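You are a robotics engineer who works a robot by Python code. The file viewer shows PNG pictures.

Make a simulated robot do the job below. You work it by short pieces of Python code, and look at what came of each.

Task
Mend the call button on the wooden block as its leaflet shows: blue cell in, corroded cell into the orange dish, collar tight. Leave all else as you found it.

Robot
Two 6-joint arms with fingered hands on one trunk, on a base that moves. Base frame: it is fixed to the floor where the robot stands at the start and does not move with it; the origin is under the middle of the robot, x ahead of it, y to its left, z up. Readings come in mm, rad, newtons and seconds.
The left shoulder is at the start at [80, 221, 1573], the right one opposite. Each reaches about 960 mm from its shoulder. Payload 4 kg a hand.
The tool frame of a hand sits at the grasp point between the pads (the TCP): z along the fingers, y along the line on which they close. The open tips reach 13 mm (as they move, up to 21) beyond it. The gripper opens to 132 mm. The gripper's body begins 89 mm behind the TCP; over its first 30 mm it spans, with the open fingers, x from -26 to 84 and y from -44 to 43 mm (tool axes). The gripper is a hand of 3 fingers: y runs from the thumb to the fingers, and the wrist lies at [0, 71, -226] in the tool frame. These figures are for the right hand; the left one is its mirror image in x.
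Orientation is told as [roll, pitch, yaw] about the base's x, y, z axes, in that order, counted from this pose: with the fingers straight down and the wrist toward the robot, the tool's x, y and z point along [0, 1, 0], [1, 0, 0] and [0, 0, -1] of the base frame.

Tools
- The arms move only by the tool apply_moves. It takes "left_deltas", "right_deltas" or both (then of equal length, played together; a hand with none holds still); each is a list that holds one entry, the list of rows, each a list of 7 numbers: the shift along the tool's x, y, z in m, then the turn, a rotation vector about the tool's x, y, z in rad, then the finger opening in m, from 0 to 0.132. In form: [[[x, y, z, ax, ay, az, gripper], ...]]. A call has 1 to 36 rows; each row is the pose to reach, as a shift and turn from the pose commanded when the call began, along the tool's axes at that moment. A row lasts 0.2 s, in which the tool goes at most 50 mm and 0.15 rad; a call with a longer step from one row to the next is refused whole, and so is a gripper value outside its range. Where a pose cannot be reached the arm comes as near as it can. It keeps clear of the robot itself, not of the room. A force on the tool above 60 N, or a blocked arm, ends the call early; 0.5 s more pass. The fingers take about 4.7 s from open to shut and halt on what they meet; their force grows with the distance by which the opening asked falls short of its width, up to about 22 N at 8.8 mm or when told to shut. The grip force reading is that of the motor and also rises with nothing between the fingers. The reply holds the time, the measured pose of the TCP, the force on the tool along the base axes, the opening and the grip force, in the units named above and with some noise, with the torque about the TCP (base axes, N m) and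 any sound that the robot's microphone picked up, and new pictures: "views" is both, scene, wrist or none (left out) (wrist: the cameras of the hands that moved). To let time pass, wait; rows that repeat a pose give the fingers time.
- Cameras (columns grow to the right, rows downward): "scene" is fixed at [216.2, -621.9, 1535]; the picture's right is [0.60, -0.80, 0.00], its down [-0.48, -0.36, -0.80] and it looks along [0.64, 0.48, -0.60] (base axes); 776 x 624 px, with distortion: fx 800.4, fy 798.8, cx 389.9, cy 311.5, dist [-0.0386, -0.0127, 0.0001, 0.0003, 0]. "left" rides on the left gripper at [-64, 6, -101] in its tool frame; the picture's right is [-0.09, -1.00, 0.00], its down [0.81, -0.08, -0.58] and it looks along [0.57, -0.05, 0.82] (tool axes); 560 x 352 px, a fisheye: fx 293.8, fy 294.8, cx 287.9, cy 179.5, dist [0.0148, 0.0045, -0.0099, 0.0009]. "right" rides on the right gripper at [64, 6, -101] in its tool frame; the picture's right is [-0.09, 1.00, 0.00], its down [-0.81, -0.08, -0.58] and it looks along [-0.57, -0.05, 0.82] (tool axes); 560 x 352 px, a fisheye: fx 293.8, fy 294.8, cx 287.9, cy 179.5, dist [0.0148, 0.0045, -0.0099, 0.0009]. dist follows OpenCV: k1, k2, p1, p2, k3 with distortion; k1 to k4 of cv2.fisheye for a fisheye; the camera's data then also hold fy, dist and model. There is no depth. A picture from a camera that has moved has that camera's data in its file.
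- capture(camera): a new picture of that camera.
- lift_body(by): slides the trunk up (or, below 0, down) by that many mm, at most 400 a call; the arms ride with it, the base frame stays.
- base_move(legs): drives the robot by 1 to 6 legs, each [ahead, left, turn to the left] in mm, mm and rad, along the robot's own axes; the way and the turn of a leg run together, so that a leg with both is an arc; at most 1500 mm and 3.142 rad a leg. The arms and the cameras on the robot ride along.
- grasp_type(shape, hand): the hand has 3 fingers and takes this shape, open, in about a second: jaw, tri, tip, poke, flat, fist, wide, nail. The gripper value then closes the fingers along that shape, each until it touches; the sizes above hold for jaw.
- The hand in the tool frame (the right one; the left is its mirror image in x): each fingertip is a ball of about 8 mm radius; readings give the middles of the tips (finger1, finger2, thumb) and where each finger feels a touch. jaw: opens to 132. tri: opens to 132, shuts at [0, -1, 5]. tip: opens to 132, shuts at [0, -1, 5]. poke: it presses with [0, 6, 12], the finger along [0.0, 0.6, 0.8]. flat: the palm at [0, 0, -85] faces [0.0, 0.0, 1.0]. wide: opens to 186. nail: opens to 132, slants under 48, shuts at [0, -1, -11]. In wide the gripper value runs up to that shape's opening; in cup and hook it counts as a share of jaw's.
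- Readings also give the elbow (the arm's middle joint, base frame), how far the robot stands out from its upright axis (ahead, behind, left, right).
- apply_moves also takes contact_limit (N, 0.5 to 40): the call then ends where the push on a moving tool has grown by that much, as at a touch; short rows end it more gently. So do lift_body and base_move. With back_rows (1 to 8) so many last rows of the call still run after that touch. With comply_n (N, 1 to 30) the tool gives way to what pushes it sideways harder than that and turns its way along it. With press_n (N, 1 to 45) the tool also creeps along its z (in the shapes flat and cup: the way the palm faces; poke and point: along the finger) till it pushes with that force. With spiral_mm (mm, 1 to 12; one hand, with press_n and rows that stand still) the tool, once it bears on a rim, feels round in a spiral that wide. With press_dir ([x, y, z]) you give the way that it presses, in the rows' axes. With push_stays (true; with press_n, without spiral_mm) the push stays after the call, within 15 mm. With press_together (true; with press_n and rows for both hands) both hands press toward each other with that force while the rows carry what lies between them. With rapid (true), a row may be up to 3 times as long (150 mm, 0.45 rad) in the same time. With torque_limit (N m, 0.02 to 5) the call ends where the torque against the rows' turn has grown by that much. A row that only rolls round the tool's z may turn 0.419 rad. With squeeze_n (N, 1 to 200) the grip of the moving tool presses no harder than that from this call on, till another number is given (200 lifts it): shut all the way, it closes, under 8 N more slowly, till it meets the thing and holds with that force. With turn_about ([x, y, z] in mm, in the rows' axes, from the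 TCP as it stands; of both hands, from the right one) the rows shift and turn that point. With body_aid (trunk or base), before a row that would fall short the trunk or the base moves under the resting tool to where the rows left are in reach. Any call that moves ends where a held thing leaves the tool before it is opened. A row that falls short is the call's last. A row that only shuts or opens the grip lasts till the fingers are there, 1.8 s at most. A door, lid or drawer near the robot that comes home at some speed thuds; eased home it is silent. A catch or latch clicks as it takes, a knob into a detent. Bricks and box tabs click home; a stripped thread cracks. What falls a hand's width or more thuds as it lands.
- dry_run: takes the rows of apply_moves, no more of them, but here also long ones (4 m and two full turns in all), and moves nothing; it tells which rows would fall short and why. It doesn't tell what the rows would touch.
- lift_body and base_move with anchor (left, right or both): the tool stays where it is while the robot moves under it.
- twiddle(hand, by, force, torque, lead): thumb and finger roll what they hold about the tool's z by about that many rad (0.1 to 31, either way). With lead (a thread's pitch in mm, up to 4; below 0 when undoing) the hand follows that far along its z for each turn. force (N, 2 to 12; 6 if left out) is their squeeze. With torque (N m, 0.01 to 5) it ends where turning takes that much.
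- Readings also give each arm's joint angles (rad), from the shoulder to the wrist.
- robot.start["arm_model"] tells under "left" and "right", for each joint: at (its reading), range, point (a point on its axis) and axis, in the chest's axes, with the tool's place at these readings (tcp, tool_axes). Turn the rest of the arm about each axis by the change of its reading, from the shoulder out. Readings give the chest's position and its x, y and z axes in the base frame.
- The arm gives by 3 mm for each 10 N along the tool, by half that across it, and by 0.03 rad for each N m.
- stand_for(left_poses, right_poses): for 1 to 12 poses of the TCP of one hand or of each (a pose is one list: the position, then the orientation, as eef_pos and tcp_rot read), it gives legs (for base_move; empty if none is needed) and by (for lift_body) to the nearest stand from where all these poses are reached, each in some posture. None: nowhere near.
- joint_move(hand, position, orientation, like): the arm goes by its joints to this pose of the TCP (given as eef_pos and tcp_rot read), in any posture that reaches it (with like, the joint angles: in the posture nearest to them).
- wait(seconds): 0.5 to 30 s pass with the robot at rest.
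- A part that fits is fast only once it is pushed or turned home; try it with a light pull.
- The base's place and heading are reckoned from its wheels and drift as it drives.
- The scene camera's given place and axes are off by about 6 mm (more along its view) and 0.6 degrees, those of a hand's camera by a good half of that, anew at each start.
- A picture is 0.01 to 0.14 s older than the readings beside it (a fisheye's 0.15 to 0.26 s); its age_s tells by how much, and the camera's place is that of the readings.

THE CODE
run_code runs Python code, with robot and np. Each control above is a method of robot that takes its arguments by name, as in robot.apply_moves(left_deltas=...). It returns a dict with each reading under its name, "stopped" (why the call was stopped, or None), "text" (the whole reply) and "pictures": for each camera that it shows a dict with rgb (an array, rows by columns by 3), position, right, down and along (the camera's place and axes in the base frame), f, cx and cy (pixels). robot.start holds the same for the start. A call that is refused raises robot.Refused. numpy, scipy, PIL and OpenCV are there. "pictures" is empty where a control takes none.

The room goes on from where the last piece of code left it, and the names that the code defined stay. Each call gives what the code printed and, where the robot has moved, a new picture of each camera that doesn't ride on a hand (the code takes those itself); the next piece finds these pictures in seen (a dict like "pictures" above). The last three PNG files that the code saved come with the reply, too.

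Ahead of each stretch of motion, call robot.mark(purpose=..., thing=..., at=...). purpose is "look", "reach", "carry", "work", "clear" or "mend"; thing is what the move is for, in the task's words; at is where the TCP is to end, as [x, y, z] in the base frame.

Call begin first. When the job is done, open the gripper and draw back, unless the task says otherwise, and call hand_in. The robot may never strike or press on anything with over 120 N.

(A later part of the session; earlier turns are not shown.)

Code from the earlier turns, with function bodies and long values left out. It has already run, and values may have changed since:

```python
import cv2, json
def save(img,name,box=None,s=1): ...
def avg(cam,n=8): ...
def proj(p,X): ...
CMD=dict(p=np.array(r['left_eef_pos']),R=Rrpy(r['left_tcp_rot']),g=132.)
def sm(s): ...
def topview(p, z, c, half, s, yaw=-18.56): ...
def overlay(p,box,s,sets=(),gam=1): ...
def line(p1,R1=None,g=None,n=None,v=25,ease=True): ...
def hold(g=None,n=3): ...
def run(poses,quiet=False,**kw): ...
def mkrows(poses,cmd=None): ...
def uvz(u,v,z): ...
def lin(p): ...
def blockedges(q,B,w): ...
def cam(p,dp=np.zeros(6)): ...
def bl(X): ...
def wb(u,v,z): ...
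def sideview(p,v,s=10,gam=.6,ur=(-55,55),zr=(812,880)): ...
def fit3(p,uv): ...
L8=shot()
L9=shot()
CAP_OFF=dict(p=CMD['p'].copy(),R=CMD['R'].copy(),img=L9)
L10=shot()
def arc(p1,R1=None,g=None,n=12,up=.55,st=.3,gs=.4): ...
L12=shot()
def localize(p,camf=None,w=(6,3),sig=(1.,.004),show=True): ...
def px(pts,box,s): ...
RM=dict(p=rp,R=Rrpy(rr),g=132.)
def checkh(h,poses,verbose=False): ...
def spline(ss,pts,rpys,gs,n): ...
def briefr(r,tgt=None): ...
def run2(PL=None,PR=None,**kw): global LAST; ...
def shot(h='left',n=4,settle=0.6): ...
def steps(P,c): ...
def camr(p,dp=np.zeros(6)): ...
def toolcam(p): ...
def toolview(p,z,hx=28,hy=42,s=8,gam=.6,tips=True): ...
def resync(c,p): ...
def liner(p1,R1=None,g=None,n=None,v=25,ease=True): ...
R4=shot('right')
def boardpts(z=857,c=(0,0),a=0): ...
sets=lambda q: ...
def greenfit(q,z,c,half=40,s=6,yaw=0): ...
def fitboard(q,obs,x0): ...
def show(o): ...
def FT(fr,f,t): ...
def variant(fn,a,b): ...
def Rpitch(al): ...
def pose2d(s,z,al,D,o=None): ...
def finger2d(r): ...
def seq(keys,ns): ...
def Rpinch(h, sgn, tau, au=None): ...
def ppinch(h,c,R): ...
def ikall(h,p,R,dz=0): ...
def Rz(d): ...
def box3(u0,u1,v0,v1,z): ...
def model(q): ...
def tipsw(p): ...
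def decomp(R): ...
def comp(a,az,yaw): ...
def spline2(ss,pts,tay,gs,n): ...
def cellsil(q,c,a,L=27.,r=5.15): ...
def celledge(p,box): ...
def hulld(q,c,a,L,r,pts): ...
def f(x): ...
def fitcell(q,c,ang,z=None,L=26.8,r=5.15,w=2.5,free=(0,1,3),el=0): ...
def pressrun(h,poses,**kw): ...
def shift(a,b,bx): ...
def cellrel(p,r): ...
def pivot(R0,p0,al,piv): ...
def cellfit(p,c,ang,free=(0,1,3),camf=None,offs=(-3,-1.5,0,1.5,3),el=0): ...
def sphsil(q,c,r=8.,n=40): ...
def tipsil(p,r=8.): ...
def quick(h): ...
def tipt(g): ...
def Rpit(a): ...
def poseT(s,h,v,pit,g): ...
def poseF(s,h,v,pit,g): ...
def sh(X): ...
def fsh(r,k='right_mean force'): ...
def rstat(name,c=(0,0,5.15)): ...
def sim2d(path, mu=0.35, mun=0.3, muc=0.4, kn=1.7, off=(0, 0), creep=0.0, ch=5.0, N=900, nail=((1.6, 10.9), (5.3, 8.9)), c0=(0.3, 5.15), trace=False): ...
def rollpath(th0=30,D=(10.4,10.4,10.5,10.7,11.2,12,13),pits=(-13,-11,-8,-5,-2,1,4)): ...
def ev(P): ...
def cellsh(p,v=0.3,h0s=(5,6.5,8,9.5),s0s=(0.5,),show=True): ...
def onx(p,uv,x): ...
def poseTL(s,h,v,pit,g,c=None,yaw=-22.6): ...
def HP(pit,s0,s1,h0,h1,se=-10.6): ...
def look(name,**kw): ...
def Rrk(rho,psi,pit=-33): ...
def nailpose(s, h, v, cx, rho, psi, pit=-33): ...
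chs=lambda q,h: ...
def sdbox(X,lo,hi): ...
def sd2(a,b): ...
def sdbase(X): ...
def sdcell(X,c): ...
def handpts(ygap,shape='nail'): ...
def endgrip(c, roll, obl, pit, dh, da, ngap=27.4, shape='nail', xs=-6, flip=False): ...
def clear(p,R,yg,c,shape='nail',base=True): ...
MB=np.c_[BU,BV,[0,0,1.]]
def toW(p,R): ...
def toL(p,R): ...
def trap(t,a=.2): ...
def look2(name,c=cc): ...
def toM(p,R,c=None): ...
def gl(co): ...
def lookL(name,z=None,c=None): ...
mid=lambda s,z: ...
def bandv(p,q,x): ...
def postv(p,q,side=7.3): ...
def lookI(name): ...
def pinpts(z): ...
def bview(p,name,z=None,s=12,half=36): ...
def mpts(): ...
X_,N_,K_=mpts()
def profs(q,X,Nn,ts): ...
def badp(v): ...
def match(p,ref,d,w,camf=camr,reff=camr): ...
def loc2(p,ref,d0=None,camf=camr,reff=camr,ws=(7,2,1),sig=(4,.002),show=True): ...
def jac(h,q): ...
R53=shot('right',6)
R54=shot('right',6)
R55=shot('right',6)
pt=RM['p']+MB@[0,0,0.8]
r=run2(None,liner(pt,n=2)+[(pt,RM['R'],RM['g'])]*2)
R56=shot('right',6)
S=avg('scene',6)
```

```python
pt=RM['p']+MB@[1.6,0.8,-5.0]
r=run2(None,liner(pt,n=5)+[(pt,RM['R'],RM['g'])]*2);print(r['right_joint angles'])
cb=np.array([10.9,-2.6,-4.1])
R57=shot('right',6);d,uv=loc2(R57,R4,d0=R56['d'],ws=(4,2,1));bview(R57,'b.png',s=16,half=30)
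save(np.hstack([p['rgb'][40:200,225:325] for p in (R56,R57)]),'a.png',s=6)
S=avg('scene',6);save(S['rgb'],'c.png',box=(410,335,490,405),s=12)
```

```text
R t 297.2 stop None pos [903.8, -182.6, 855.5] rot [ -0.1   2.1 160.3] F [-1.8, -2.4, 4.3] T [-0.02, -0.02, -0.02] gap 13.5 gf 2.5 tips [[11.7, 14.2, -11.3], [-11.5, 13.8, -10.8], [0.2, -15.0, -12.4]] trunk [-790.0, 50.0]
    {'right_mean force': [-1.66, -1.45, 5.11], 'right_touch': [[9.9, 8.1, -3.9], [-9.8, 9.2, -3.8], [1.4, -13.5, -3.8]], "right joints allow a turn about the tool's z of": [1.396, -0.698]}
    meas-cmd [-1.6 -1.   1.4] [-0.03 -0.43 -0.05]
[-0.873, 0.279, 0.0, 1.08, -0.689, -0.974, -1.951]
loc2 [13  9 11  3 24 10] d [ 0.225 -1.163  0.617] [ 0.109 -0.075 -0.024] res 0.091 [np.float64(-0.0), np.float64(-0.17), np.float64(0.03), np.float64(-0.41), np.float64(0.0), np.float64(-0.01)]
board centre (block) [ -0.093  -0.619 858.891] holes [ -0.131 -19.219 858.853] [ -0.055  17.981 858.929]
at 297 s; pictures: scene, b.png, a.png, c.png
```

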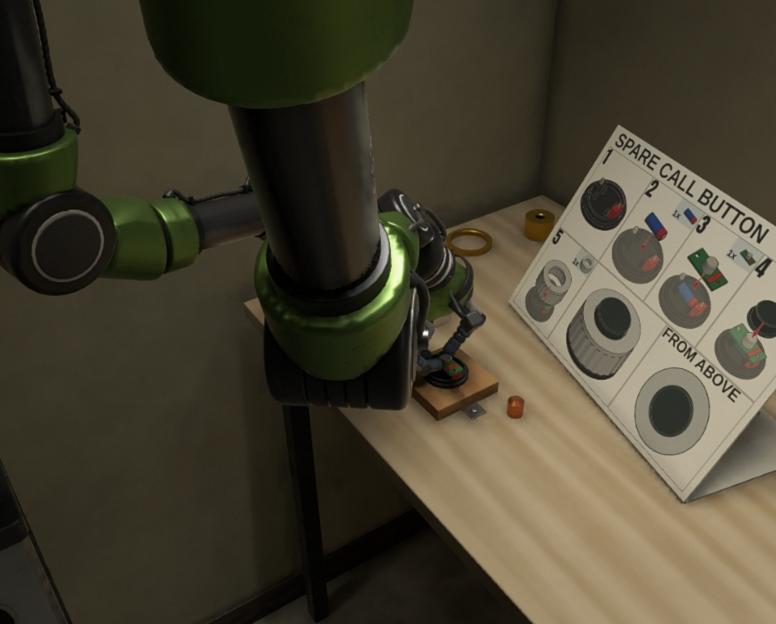

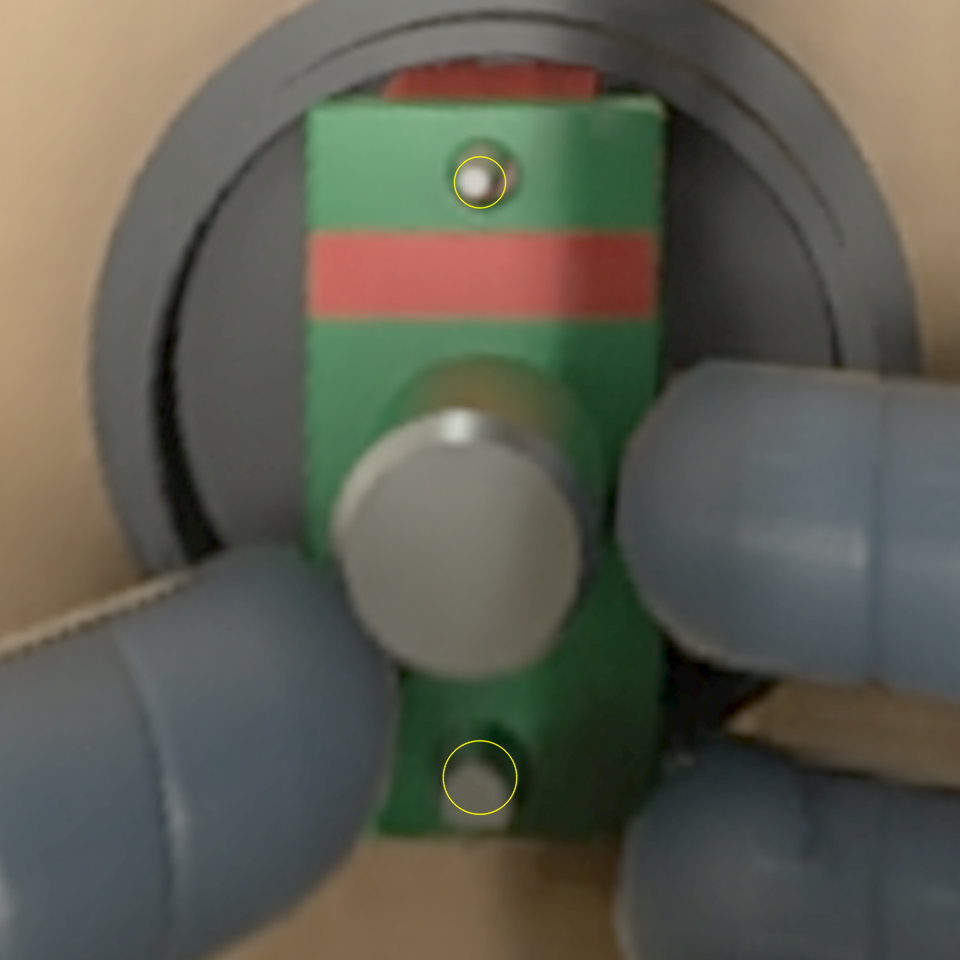

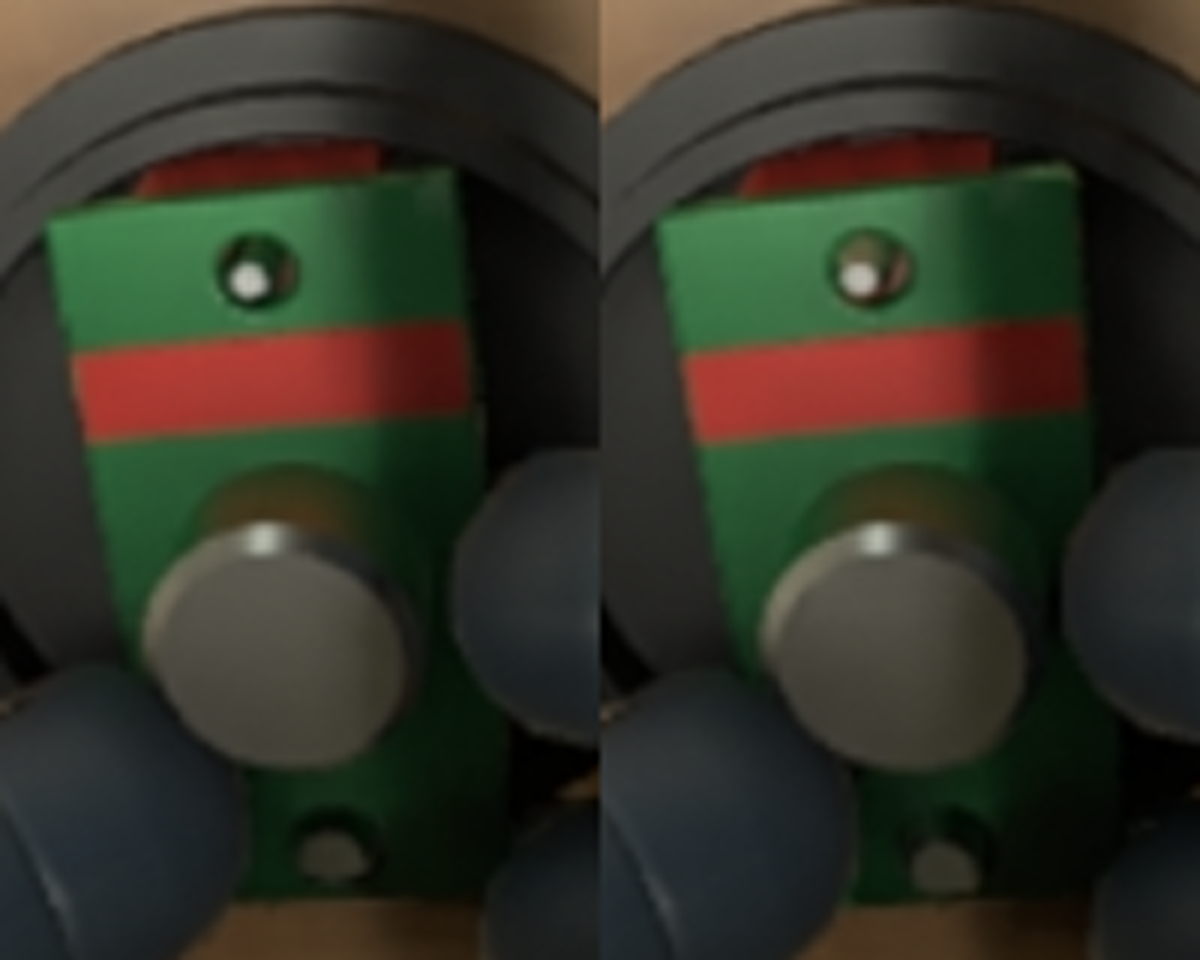

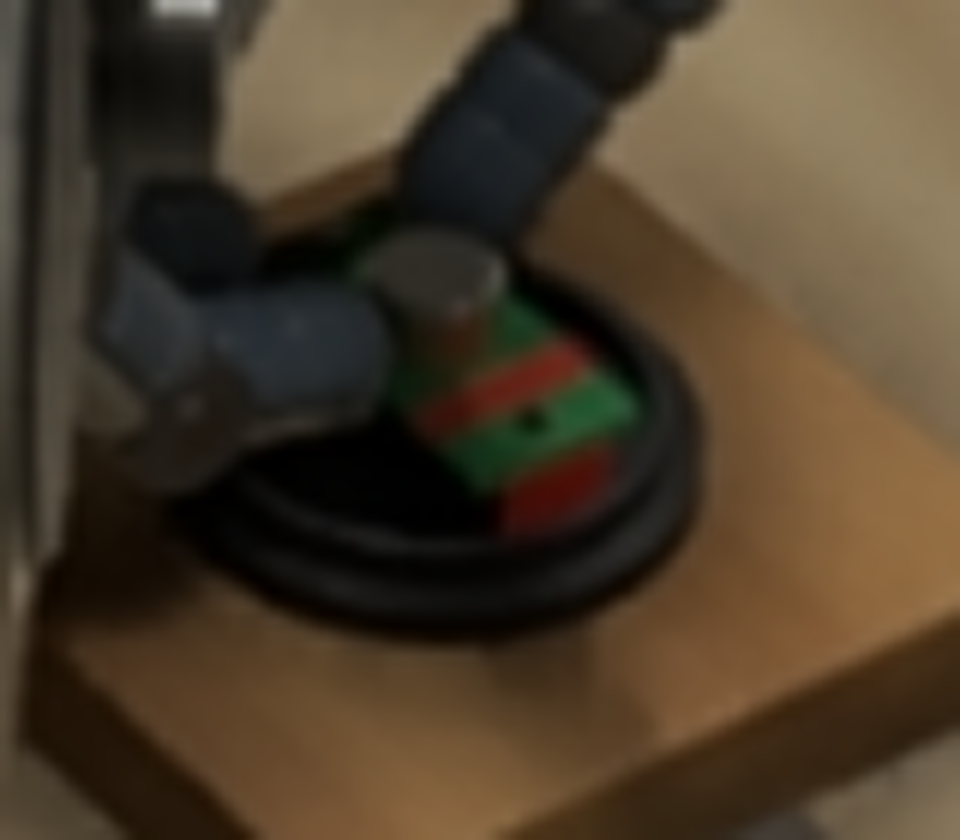

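```python
resync(RM,R57);p0=RM['p'].copy();R0=RM['R']
robot.mark(purpose='clear',thing='green board',at=(p0+[0,0,20]).round(1).tolist())
o=MB@[-0.5,-0.5,0]
PR=[(p0+o+[0,0,.8],R0,20)]*2+[(p0+o+[0,0,z],R0,24) for z in (3,9,16,20)]
r=run2(None,PR)
R58=shot('right',6,0.3);d,uv=loc2(R58,R4,ws=(5,2,1))
ims=[]
for p in (R4,R58):
    im=topview(camr(p,p['d']),858,wb(0,0,0),30,14,yaw=-19.16-90);ims.append((255*(im/255.)**.6).astype(np.uint8))
save(np.hstack(ims),'a.png')
S=avg('scene',6);save(S['rgb'],'c.png',box=(410,335,490,405),s=12)
```

```text
R t 298.8 stop None pos [903.7, -183.2, 873.5] rot [ -0.1   1.9 160.3] F [-0.3, -0.3, 0.2] T [0.02, -0.02, 0.01] gap 24.1 gf 0.0 tips [[12.5, 20.3, -11.1], [-11.5, 20.5, -11.7], [0.6, -20.1, -12.8]] trunk [-790.0, 50.0]
    {"right joints allow a turn about the tool's z of": [1.745, -0.698]}
    meas-cmd [-1.3 -0.1 -1.2] [-0.03 -0.25 -0.03]
loc2 [15  7 12  2 27 11] d [ 0.252  0.094 -4.16 ] [ 0.084 -0.071 -0.022] res 0.105 [np.float64(-0.0), np.float64(-0.24), np.float64(0.1), np.float64(-0.21), np.float64(-0.03), np.float64(-0.03)]
at 299 s; pictures: scene, a.png, c.png
```

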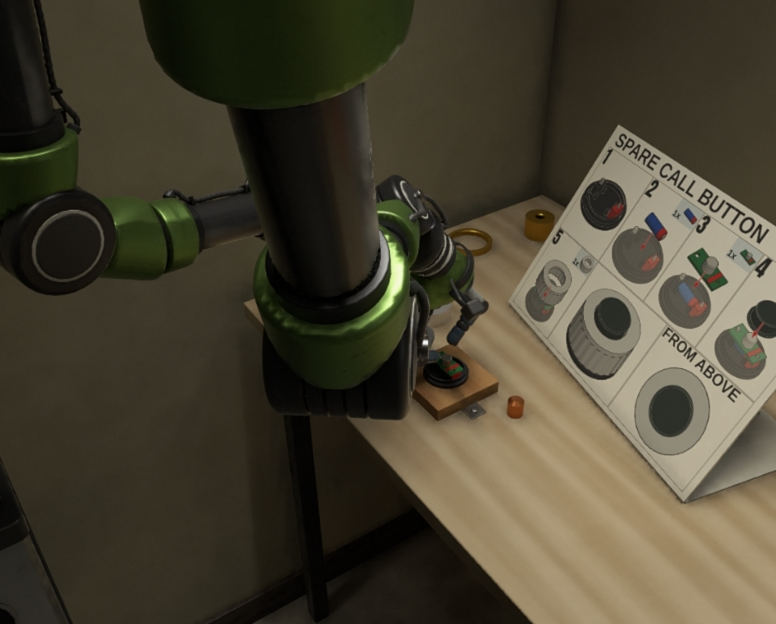

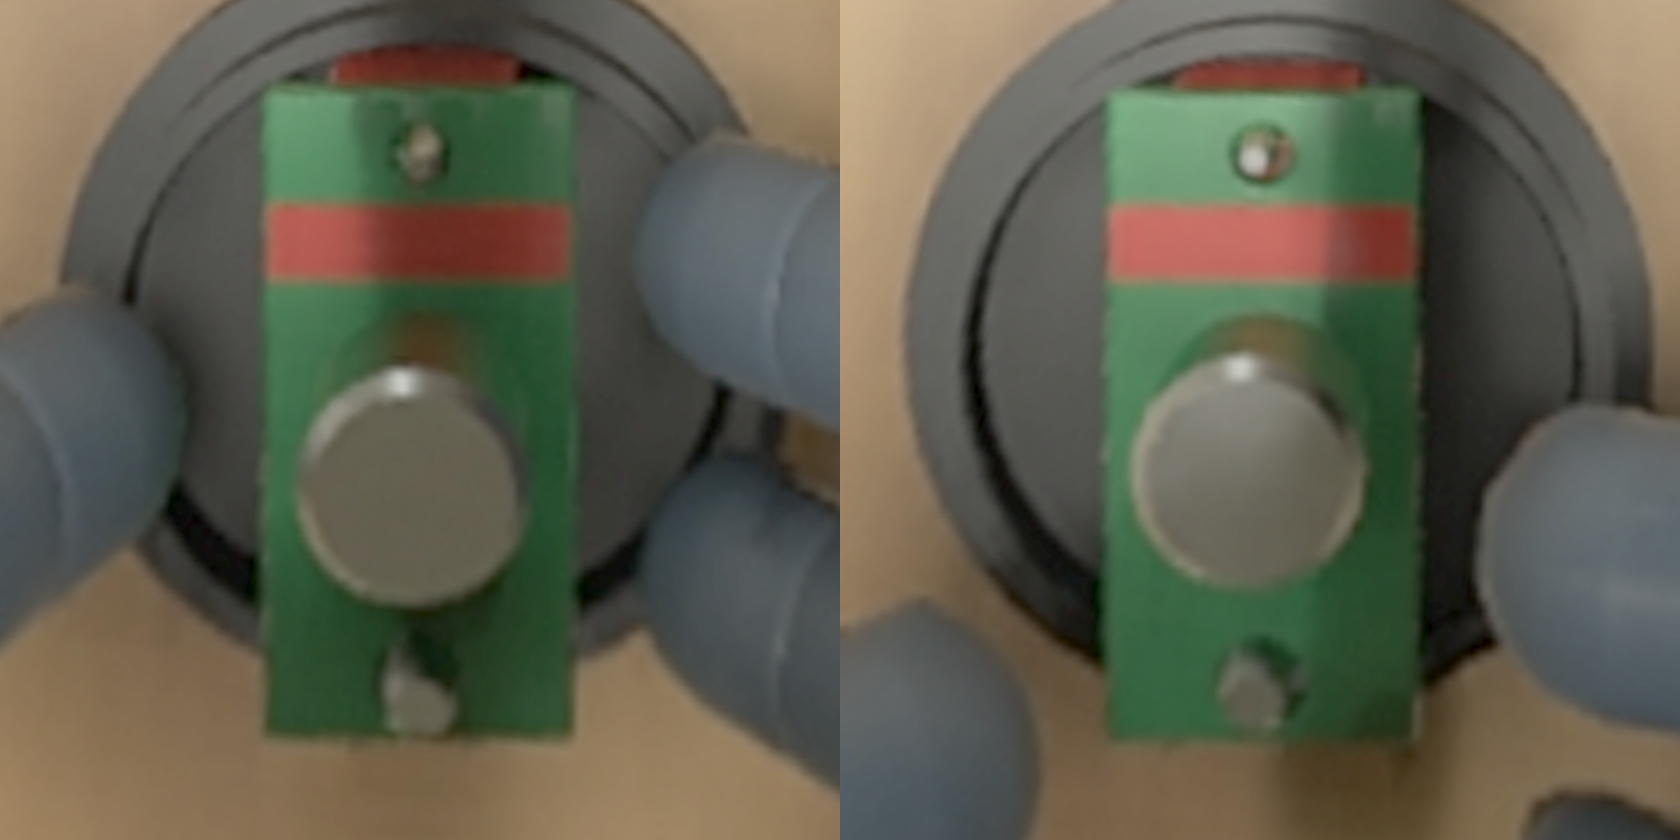

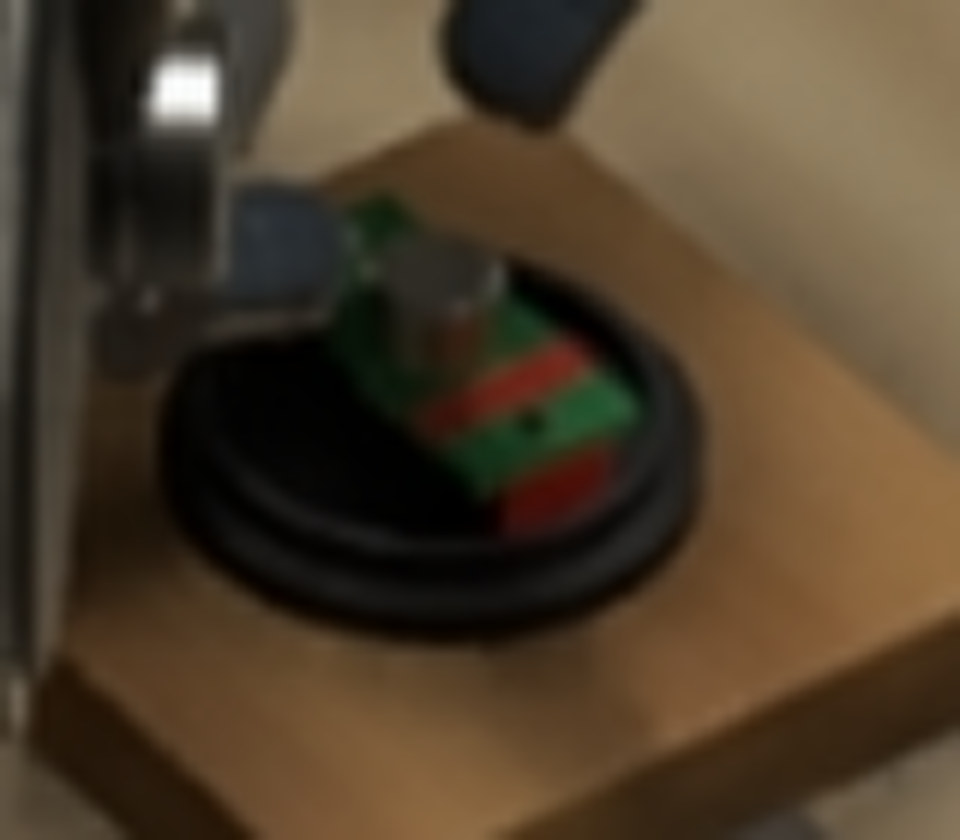

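```python
resync(RM,R58)
robot.mark(purpose='reach',thing='cap of the call button',at=CMD['p'].round(1).tolist())
r=run(hold(12,3),squeeze_n=6)
L50=shot('left',4,0.3)
print([k for k in CAP_OFF], L9['tips'], L9['tcp'], L9['cp'])
save(np.hstack([p['rgb'][60:240,190:390] for p in (L9,L10,L50)]),'a.png',s=3)
```

```text
t 300.1 stop None pos [910.2, -66.8, 835.4] rot [  0.   -0.1 131.4] F [-0.4, 0.3, 0.9] T [0.01, 0.0, 0.03] gap 27.9 gf 5.7 tips [[-12.4, 22.3, 5.0], [12.1, 22.0, 5.1], [0.8, -22.3, 3.5]]
    {'left_mean force': [0.03, -0.01, 0.19], 'left_touch': [[-9.1, 16.3, 5.2], [8.3, 16.1, 5.2], [0.6, -15.4, 4.0]], "left joints allow a turn about the tool's z of": [2.094, -0.524]}
    meas-cmd [-4.2 -0.2 -0.1] [ 0.04  0.04 -0.56] Ftool [ 0.1  0.5 -0.9]
['p', 'R', 'img'] [[-12.3  22.1   5.1]
 [ 12.2  21.7   5. ]
 [  0.2 -21.9   3.5]] [ 902.6 -193.8  875.9] [ 905.37  -193.866  875.5  ]
at 300 s; pictures: scene, a.png
```

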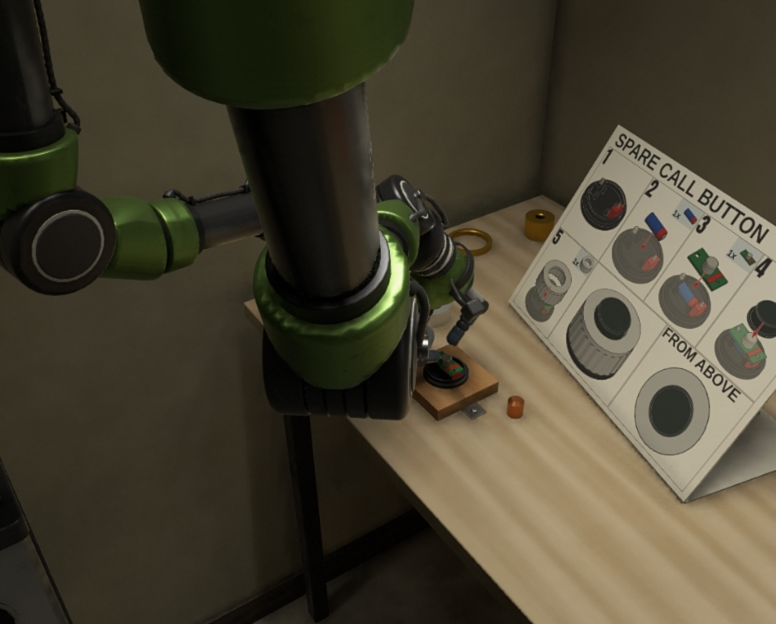

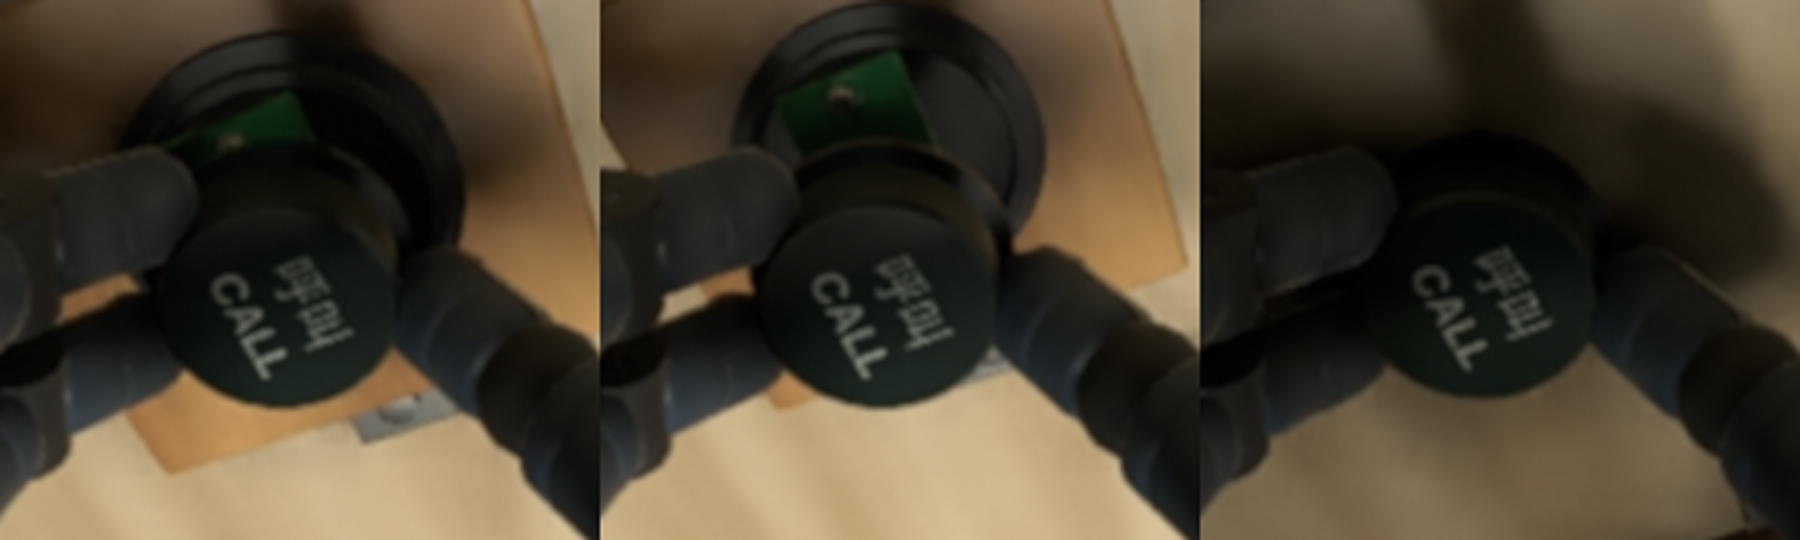

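```python
N=14;pl0=CMD['p'].copy();pl1=np.r_[CAP_OFF['p'][:2]+[0.8,0.3],890.0]
pr0=RM['p'].copy();pr1=uvz(895,-170,915);Rr0=RM['R'].copy()
PL=[];PR=[]
for i in range(1,N+1):
    t=i/N
    s=sm((t-.2)/.8);PL.append((np.r_[(pl0+(pl1-pl0)*s)[:2],pl0[2]+(pl1[2]-pl0[2])*sm(t/.6)],CMD['R'],12))
    s=sm((t-.04)/.96);PR.append((np.r_[(pr0+(pr1-pr0)*s)[:2],pr0[2]+(pr1[2]-pr0[2])*(1-(1-min(1,t/.6))**2)],Rz(-20*s)@Rr0,24+36*sm(t)))
print(steps(PL,CMD),steps(PR,RM));checkh('left',PL);checkh('right',PR)
tx=robot.dry_run(left_deltas=[mkrows(PL)],right_deltas=[mkrows(PR,RM)])['text'];print(tx)
if 'every row' in tx:
    robot.mark(purpose='carry',thing='cap of the call button',at=[905.4,-193.9,877.0])
    r=run2(PL,PR)
    L51=shot('left',6)
    d,uv=loc2(L51,L10,camf=cam,reff=cam)
    save(np.hstack([p['rgb'][0:260,150:430] for p in (L10,L51)]),'a.png',s=3)
    save(overlay(cam(L51,d),(130,0,430,250),4,[proj(cam(L51,d),X_),uv],gam=.7),'b.png')
    S=avg('scene',6);save(S['rgb'],'c.png',box=(400,315,500,405),s=10)
```

```text
(np.float64(16.99733892943219), 0.0) (np.float64(31.793084637738826), 0.03884459562119675)
left ik worst 0.0 margin 0.3 maxstep 0.065 qend [-0.186 -0.141  0.     1.688  0.277 -0.898  2.702]
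right ik worst 0.0 margin 0.706 maxstep 0.081 qend [-0.342 -0.221  0.     1.827 -0.521 -1.08  -2.296]
every row is in reach
left fingertips at the last pose, as now bent (base frame): [[896.0, -170.0, 884.0], [878.0, -186.0, 884.0], [916.0, -211.0, 885.0]]
right fingertips at the last pose, as now bent (base frame): [[771.0, -443.0, 927.0], [786.0, -424.0, 927.0], [810.0, -459.0, 930.0]]
t 303.5 stop None pos [902.1, -194.9, 889.1] rot [  0.   -0.1 131.4] F [0.4, 0.2, -0.1] T [0.0, 0.01, -0.03] gap 27.4 gf 6.3 tips [[-12.4, 22.3, 5.0], [12.1, 22.0, 5.1], [0.8, -22.3, 3.5]]
    {'left_touch': [[-8.8, 15.6, 5.2], [7.7, 16.3, 5.3], [0.3, -15.0, 3.5]], "left joints allow a turn about the tool's z of": [1.92, -0.175]}
    meas-cmd [-4.1 -1.3 -0.9] [ 0.04  0.04 -0.56] [-790.0, 50.0]
R t 303.5 stop None pos [793.6, -446.3, 916.4] rot [  0.1   1.7 140.6] F [0.5, -0.5, -0.1] T [0.02, -0.01, 0.01] gap 59.8 gf 0.0 tips [[12.3, 37.4, -2.6], [-12.0, 38.5, -2.7], [-0.6, -39.4, -4.3]] trunk [-790.0, 50.0]
    {"right joints allow a turn about the tool's z of": [1.396, -0.349]}
    meas-cmd [-0.7 -0.2  1.4] [-0.06  0.1   0.28]
loc2 [31 26  8  5 39 15] d [-2.255 -0.442 -0.219] [ 0.109  0.011 -0.186] res 0.091 [np.float64(0.01), np.float64(-0.01), np.float64(-0.01), np.float64(0.16), np.float64(0.01), np.float64(-0.08)]
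at 303 s; pictures: scene, a.png, b.png, c.png
```

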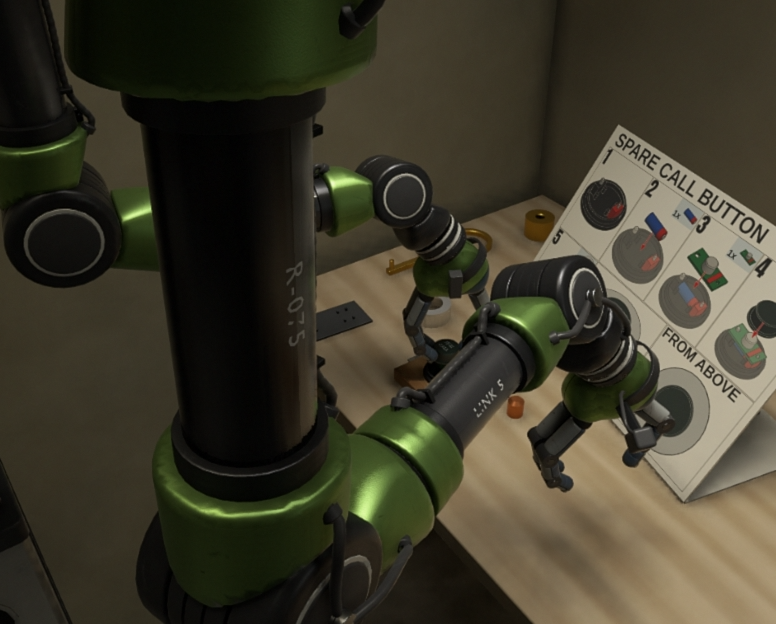

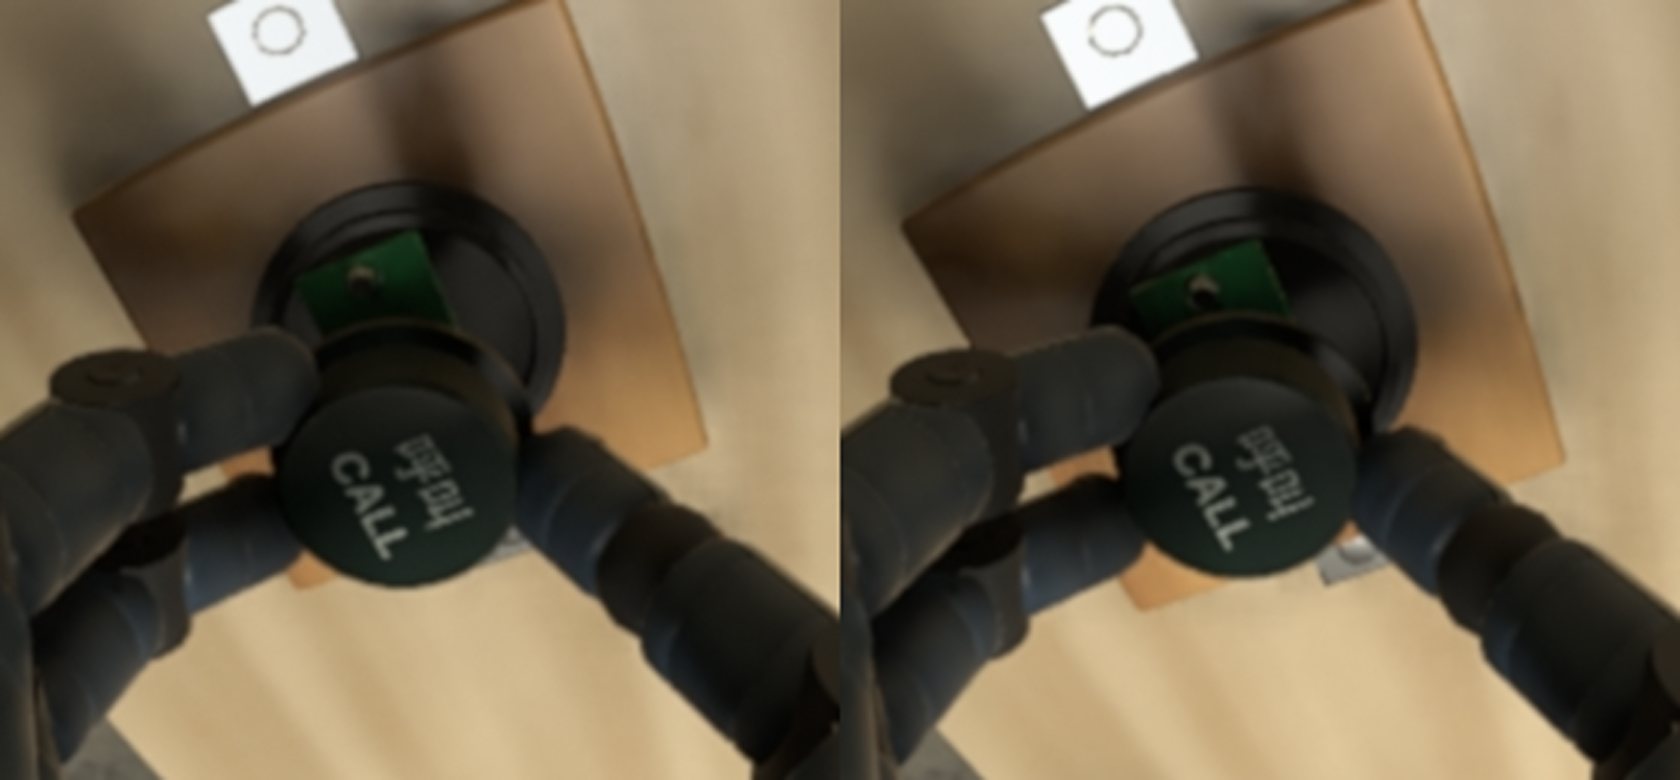

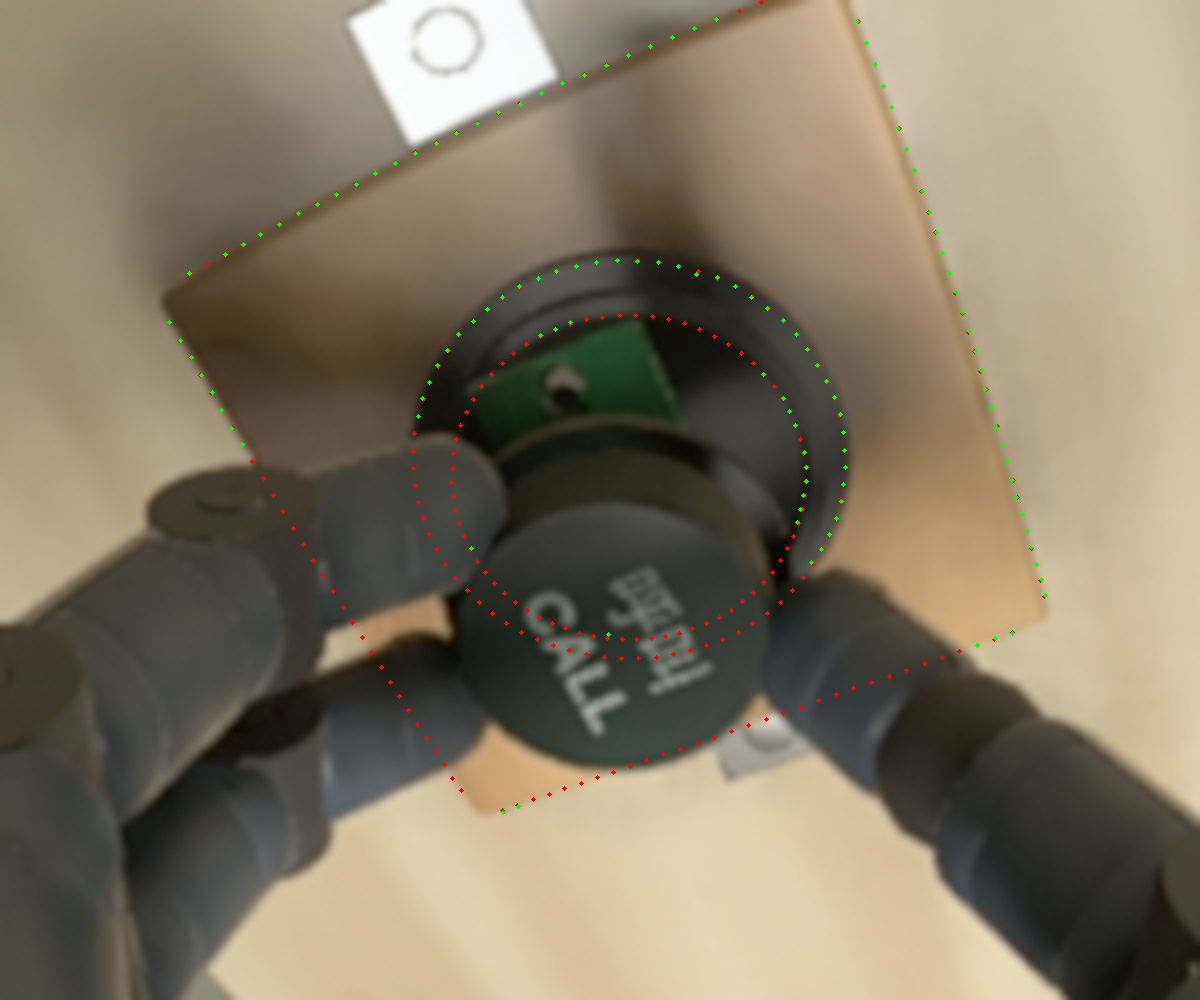

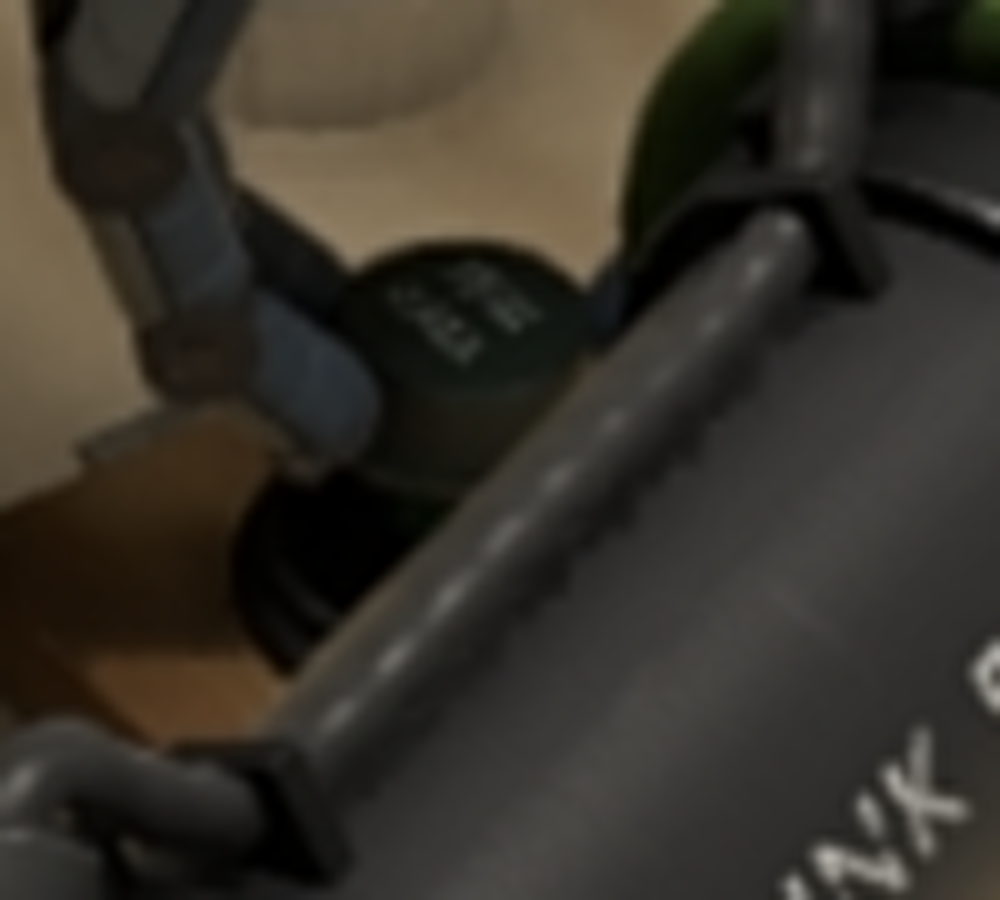

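```python
loc2(L9,L10,camf=cam,reff=cam,ws=(4,2,1))
for p in (L8,L9,L10,L51): print(bl(p['cp']+p['d'][:3]),np.degrees(p['d'][3:]),p['tcp']-p['cp']-p['d'][:3])
ims=[]
for p,zt in ((L9,2.5),(L10,2.5),(L51,4.0)):
    q=cam(p,p['d']);c=p['cp']+p['d'][:3];im=topview(q,c[2]-zt,c,24,12,yaw=42);im=(255*(im/255.)**.5).astype(np.uint8).copy();cv2.circle(im,(288,288),int(16.3*12),(255,255,0),1);ims.append(im)
save(np.hstack(ims),'a.png')
ims=[]
for p in (L12,L10,L51):
    q=cam(p,p['d']);im=topview(q,858,wb(0,10,0),20,15,yaw=70.84);im=(255*(im/255.)**.5).astype(np.uint8).copy();cv2.rectangle(im,(300-165,300-195),(300+165,700),(255,255,0),1);ims.append(im)
save(np.hstack(ims),'b.png')
```

```text
loc2 [31 22  7  3 32  5] d [-0.241 -0.165  0.005] [ 0.048 -0.006  0.235] res 0.098 [np.float64(-0.0), np.float64(-0.0), np.float64(-0.01), np.float64(0.09), np.float64(0.0), np.float64(-0.1)]
[  0.79   -0.178 878.077] [-0.008  0.019  0.151] [-2.247  0.157 -2.277]
[  0.768  -0.476 875.505] [ 0.048 -0.006  0.235] [-2.529  0.232  0.395]
[  0.661  -0.576 897.824] [-0.005 -0.005  0.151] [-2.595  0.392  1.976]
[ -0.387  -0.852 889.781] [ 0.109  0.011 -0.186] [-1.814 -0.892 -0.681]
at 303 s; pictures: a.png, b.png
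```

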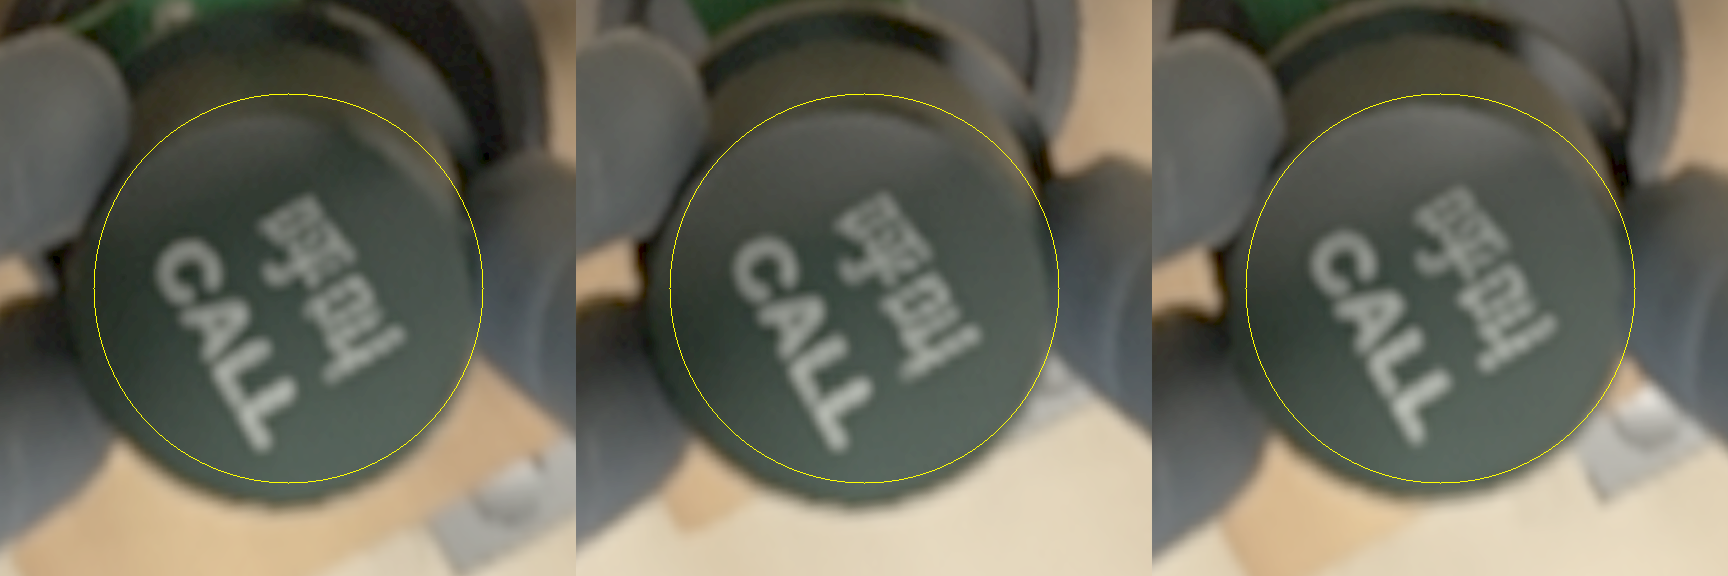

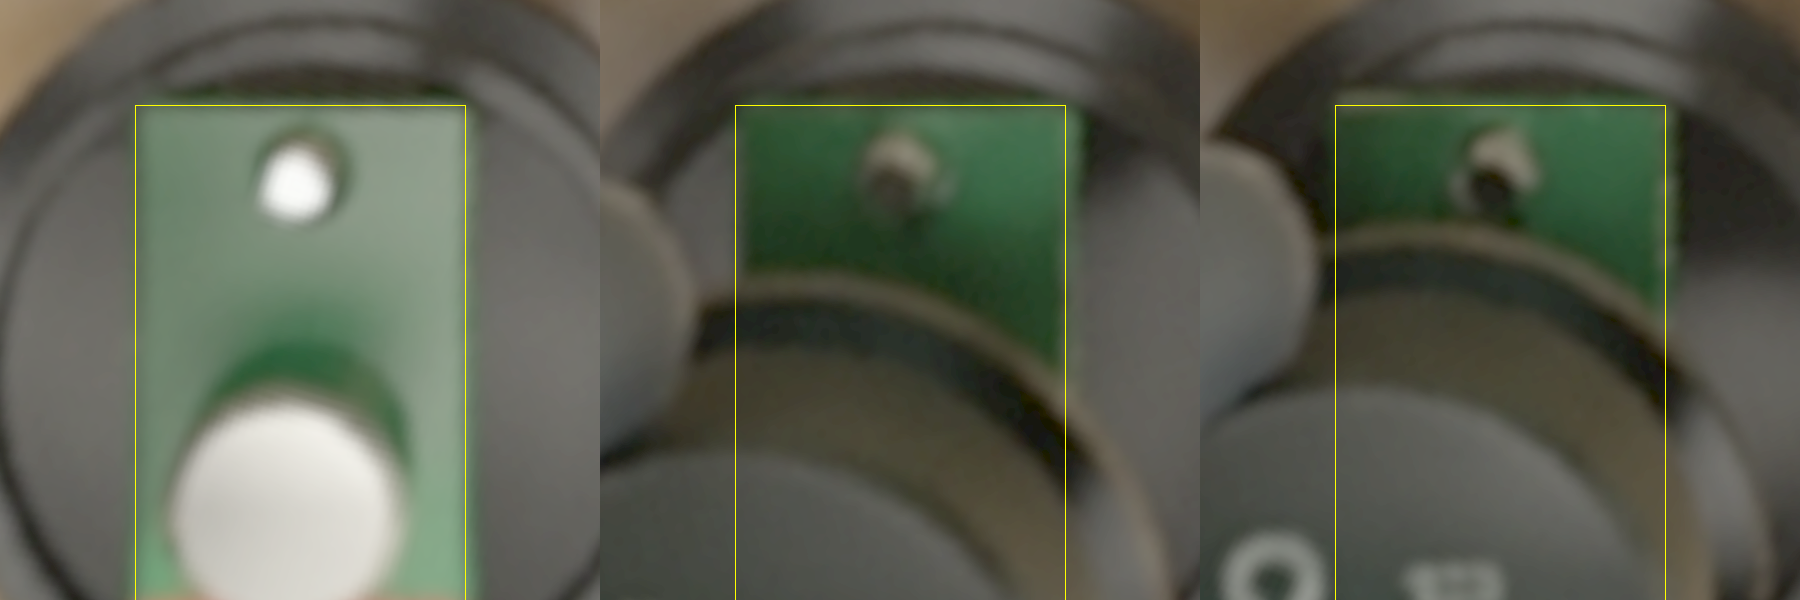

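```python
resync(CMD,L51)
r=run(line(wb(0.6,-0.3,884.3),n=3))
L52=shot('left',6);d,uv=loc2(L52,L10,camf=cam,reff=cam,ws=(4,2,1));print(bl(L52['cp']+d[:3]),L52['tcp']-L52['cp']-d[:3])
save(np.hstack([p['rgb'][0:260,150:430] for p in (L9,L52)]),'a.png',s=3)
```

```text
t 304.4 stop None pos [901.3, -193.9, 883.5] rot [  0.   -0.2 131.4] F [0.0, 0.5, -0.3] T [0.0, 0.0, 0.0] gap 27.4 gf 5.7 tips [[-12.4, 22.3, 5.0], [12.1, 22.0, 5.1], [0.8, -22.3, 3.5]]
    {'left_touch': [[-8.5, 16.3, 4.9], [7.0, 15.6, 5.4], [0.4, -15.0, 4.2]], "left joints allow a turn about the tool's z of": [1.92, -0.175]}
    meas-cmd [-3.7 -0.1 -0.8] [ 0.13  0.11 -0.38] Ftool [-0.3  0.4  0.3]
loc2 [31 27  8  5 33  9] d [-1.1    0.159  0.542] [ 0.089  0.004 -0.086] res 0.094 [np.float64(0.02), np.float64(-0.01), np.float64(-0.07), np.float64(0.31), np.float64(-0.0), np.float64(-0.01)]
[ -0.491  -0.511 884.842] [-2.628 -0.248 -1.342]
at 304 s; pictures: scene, a.png
```

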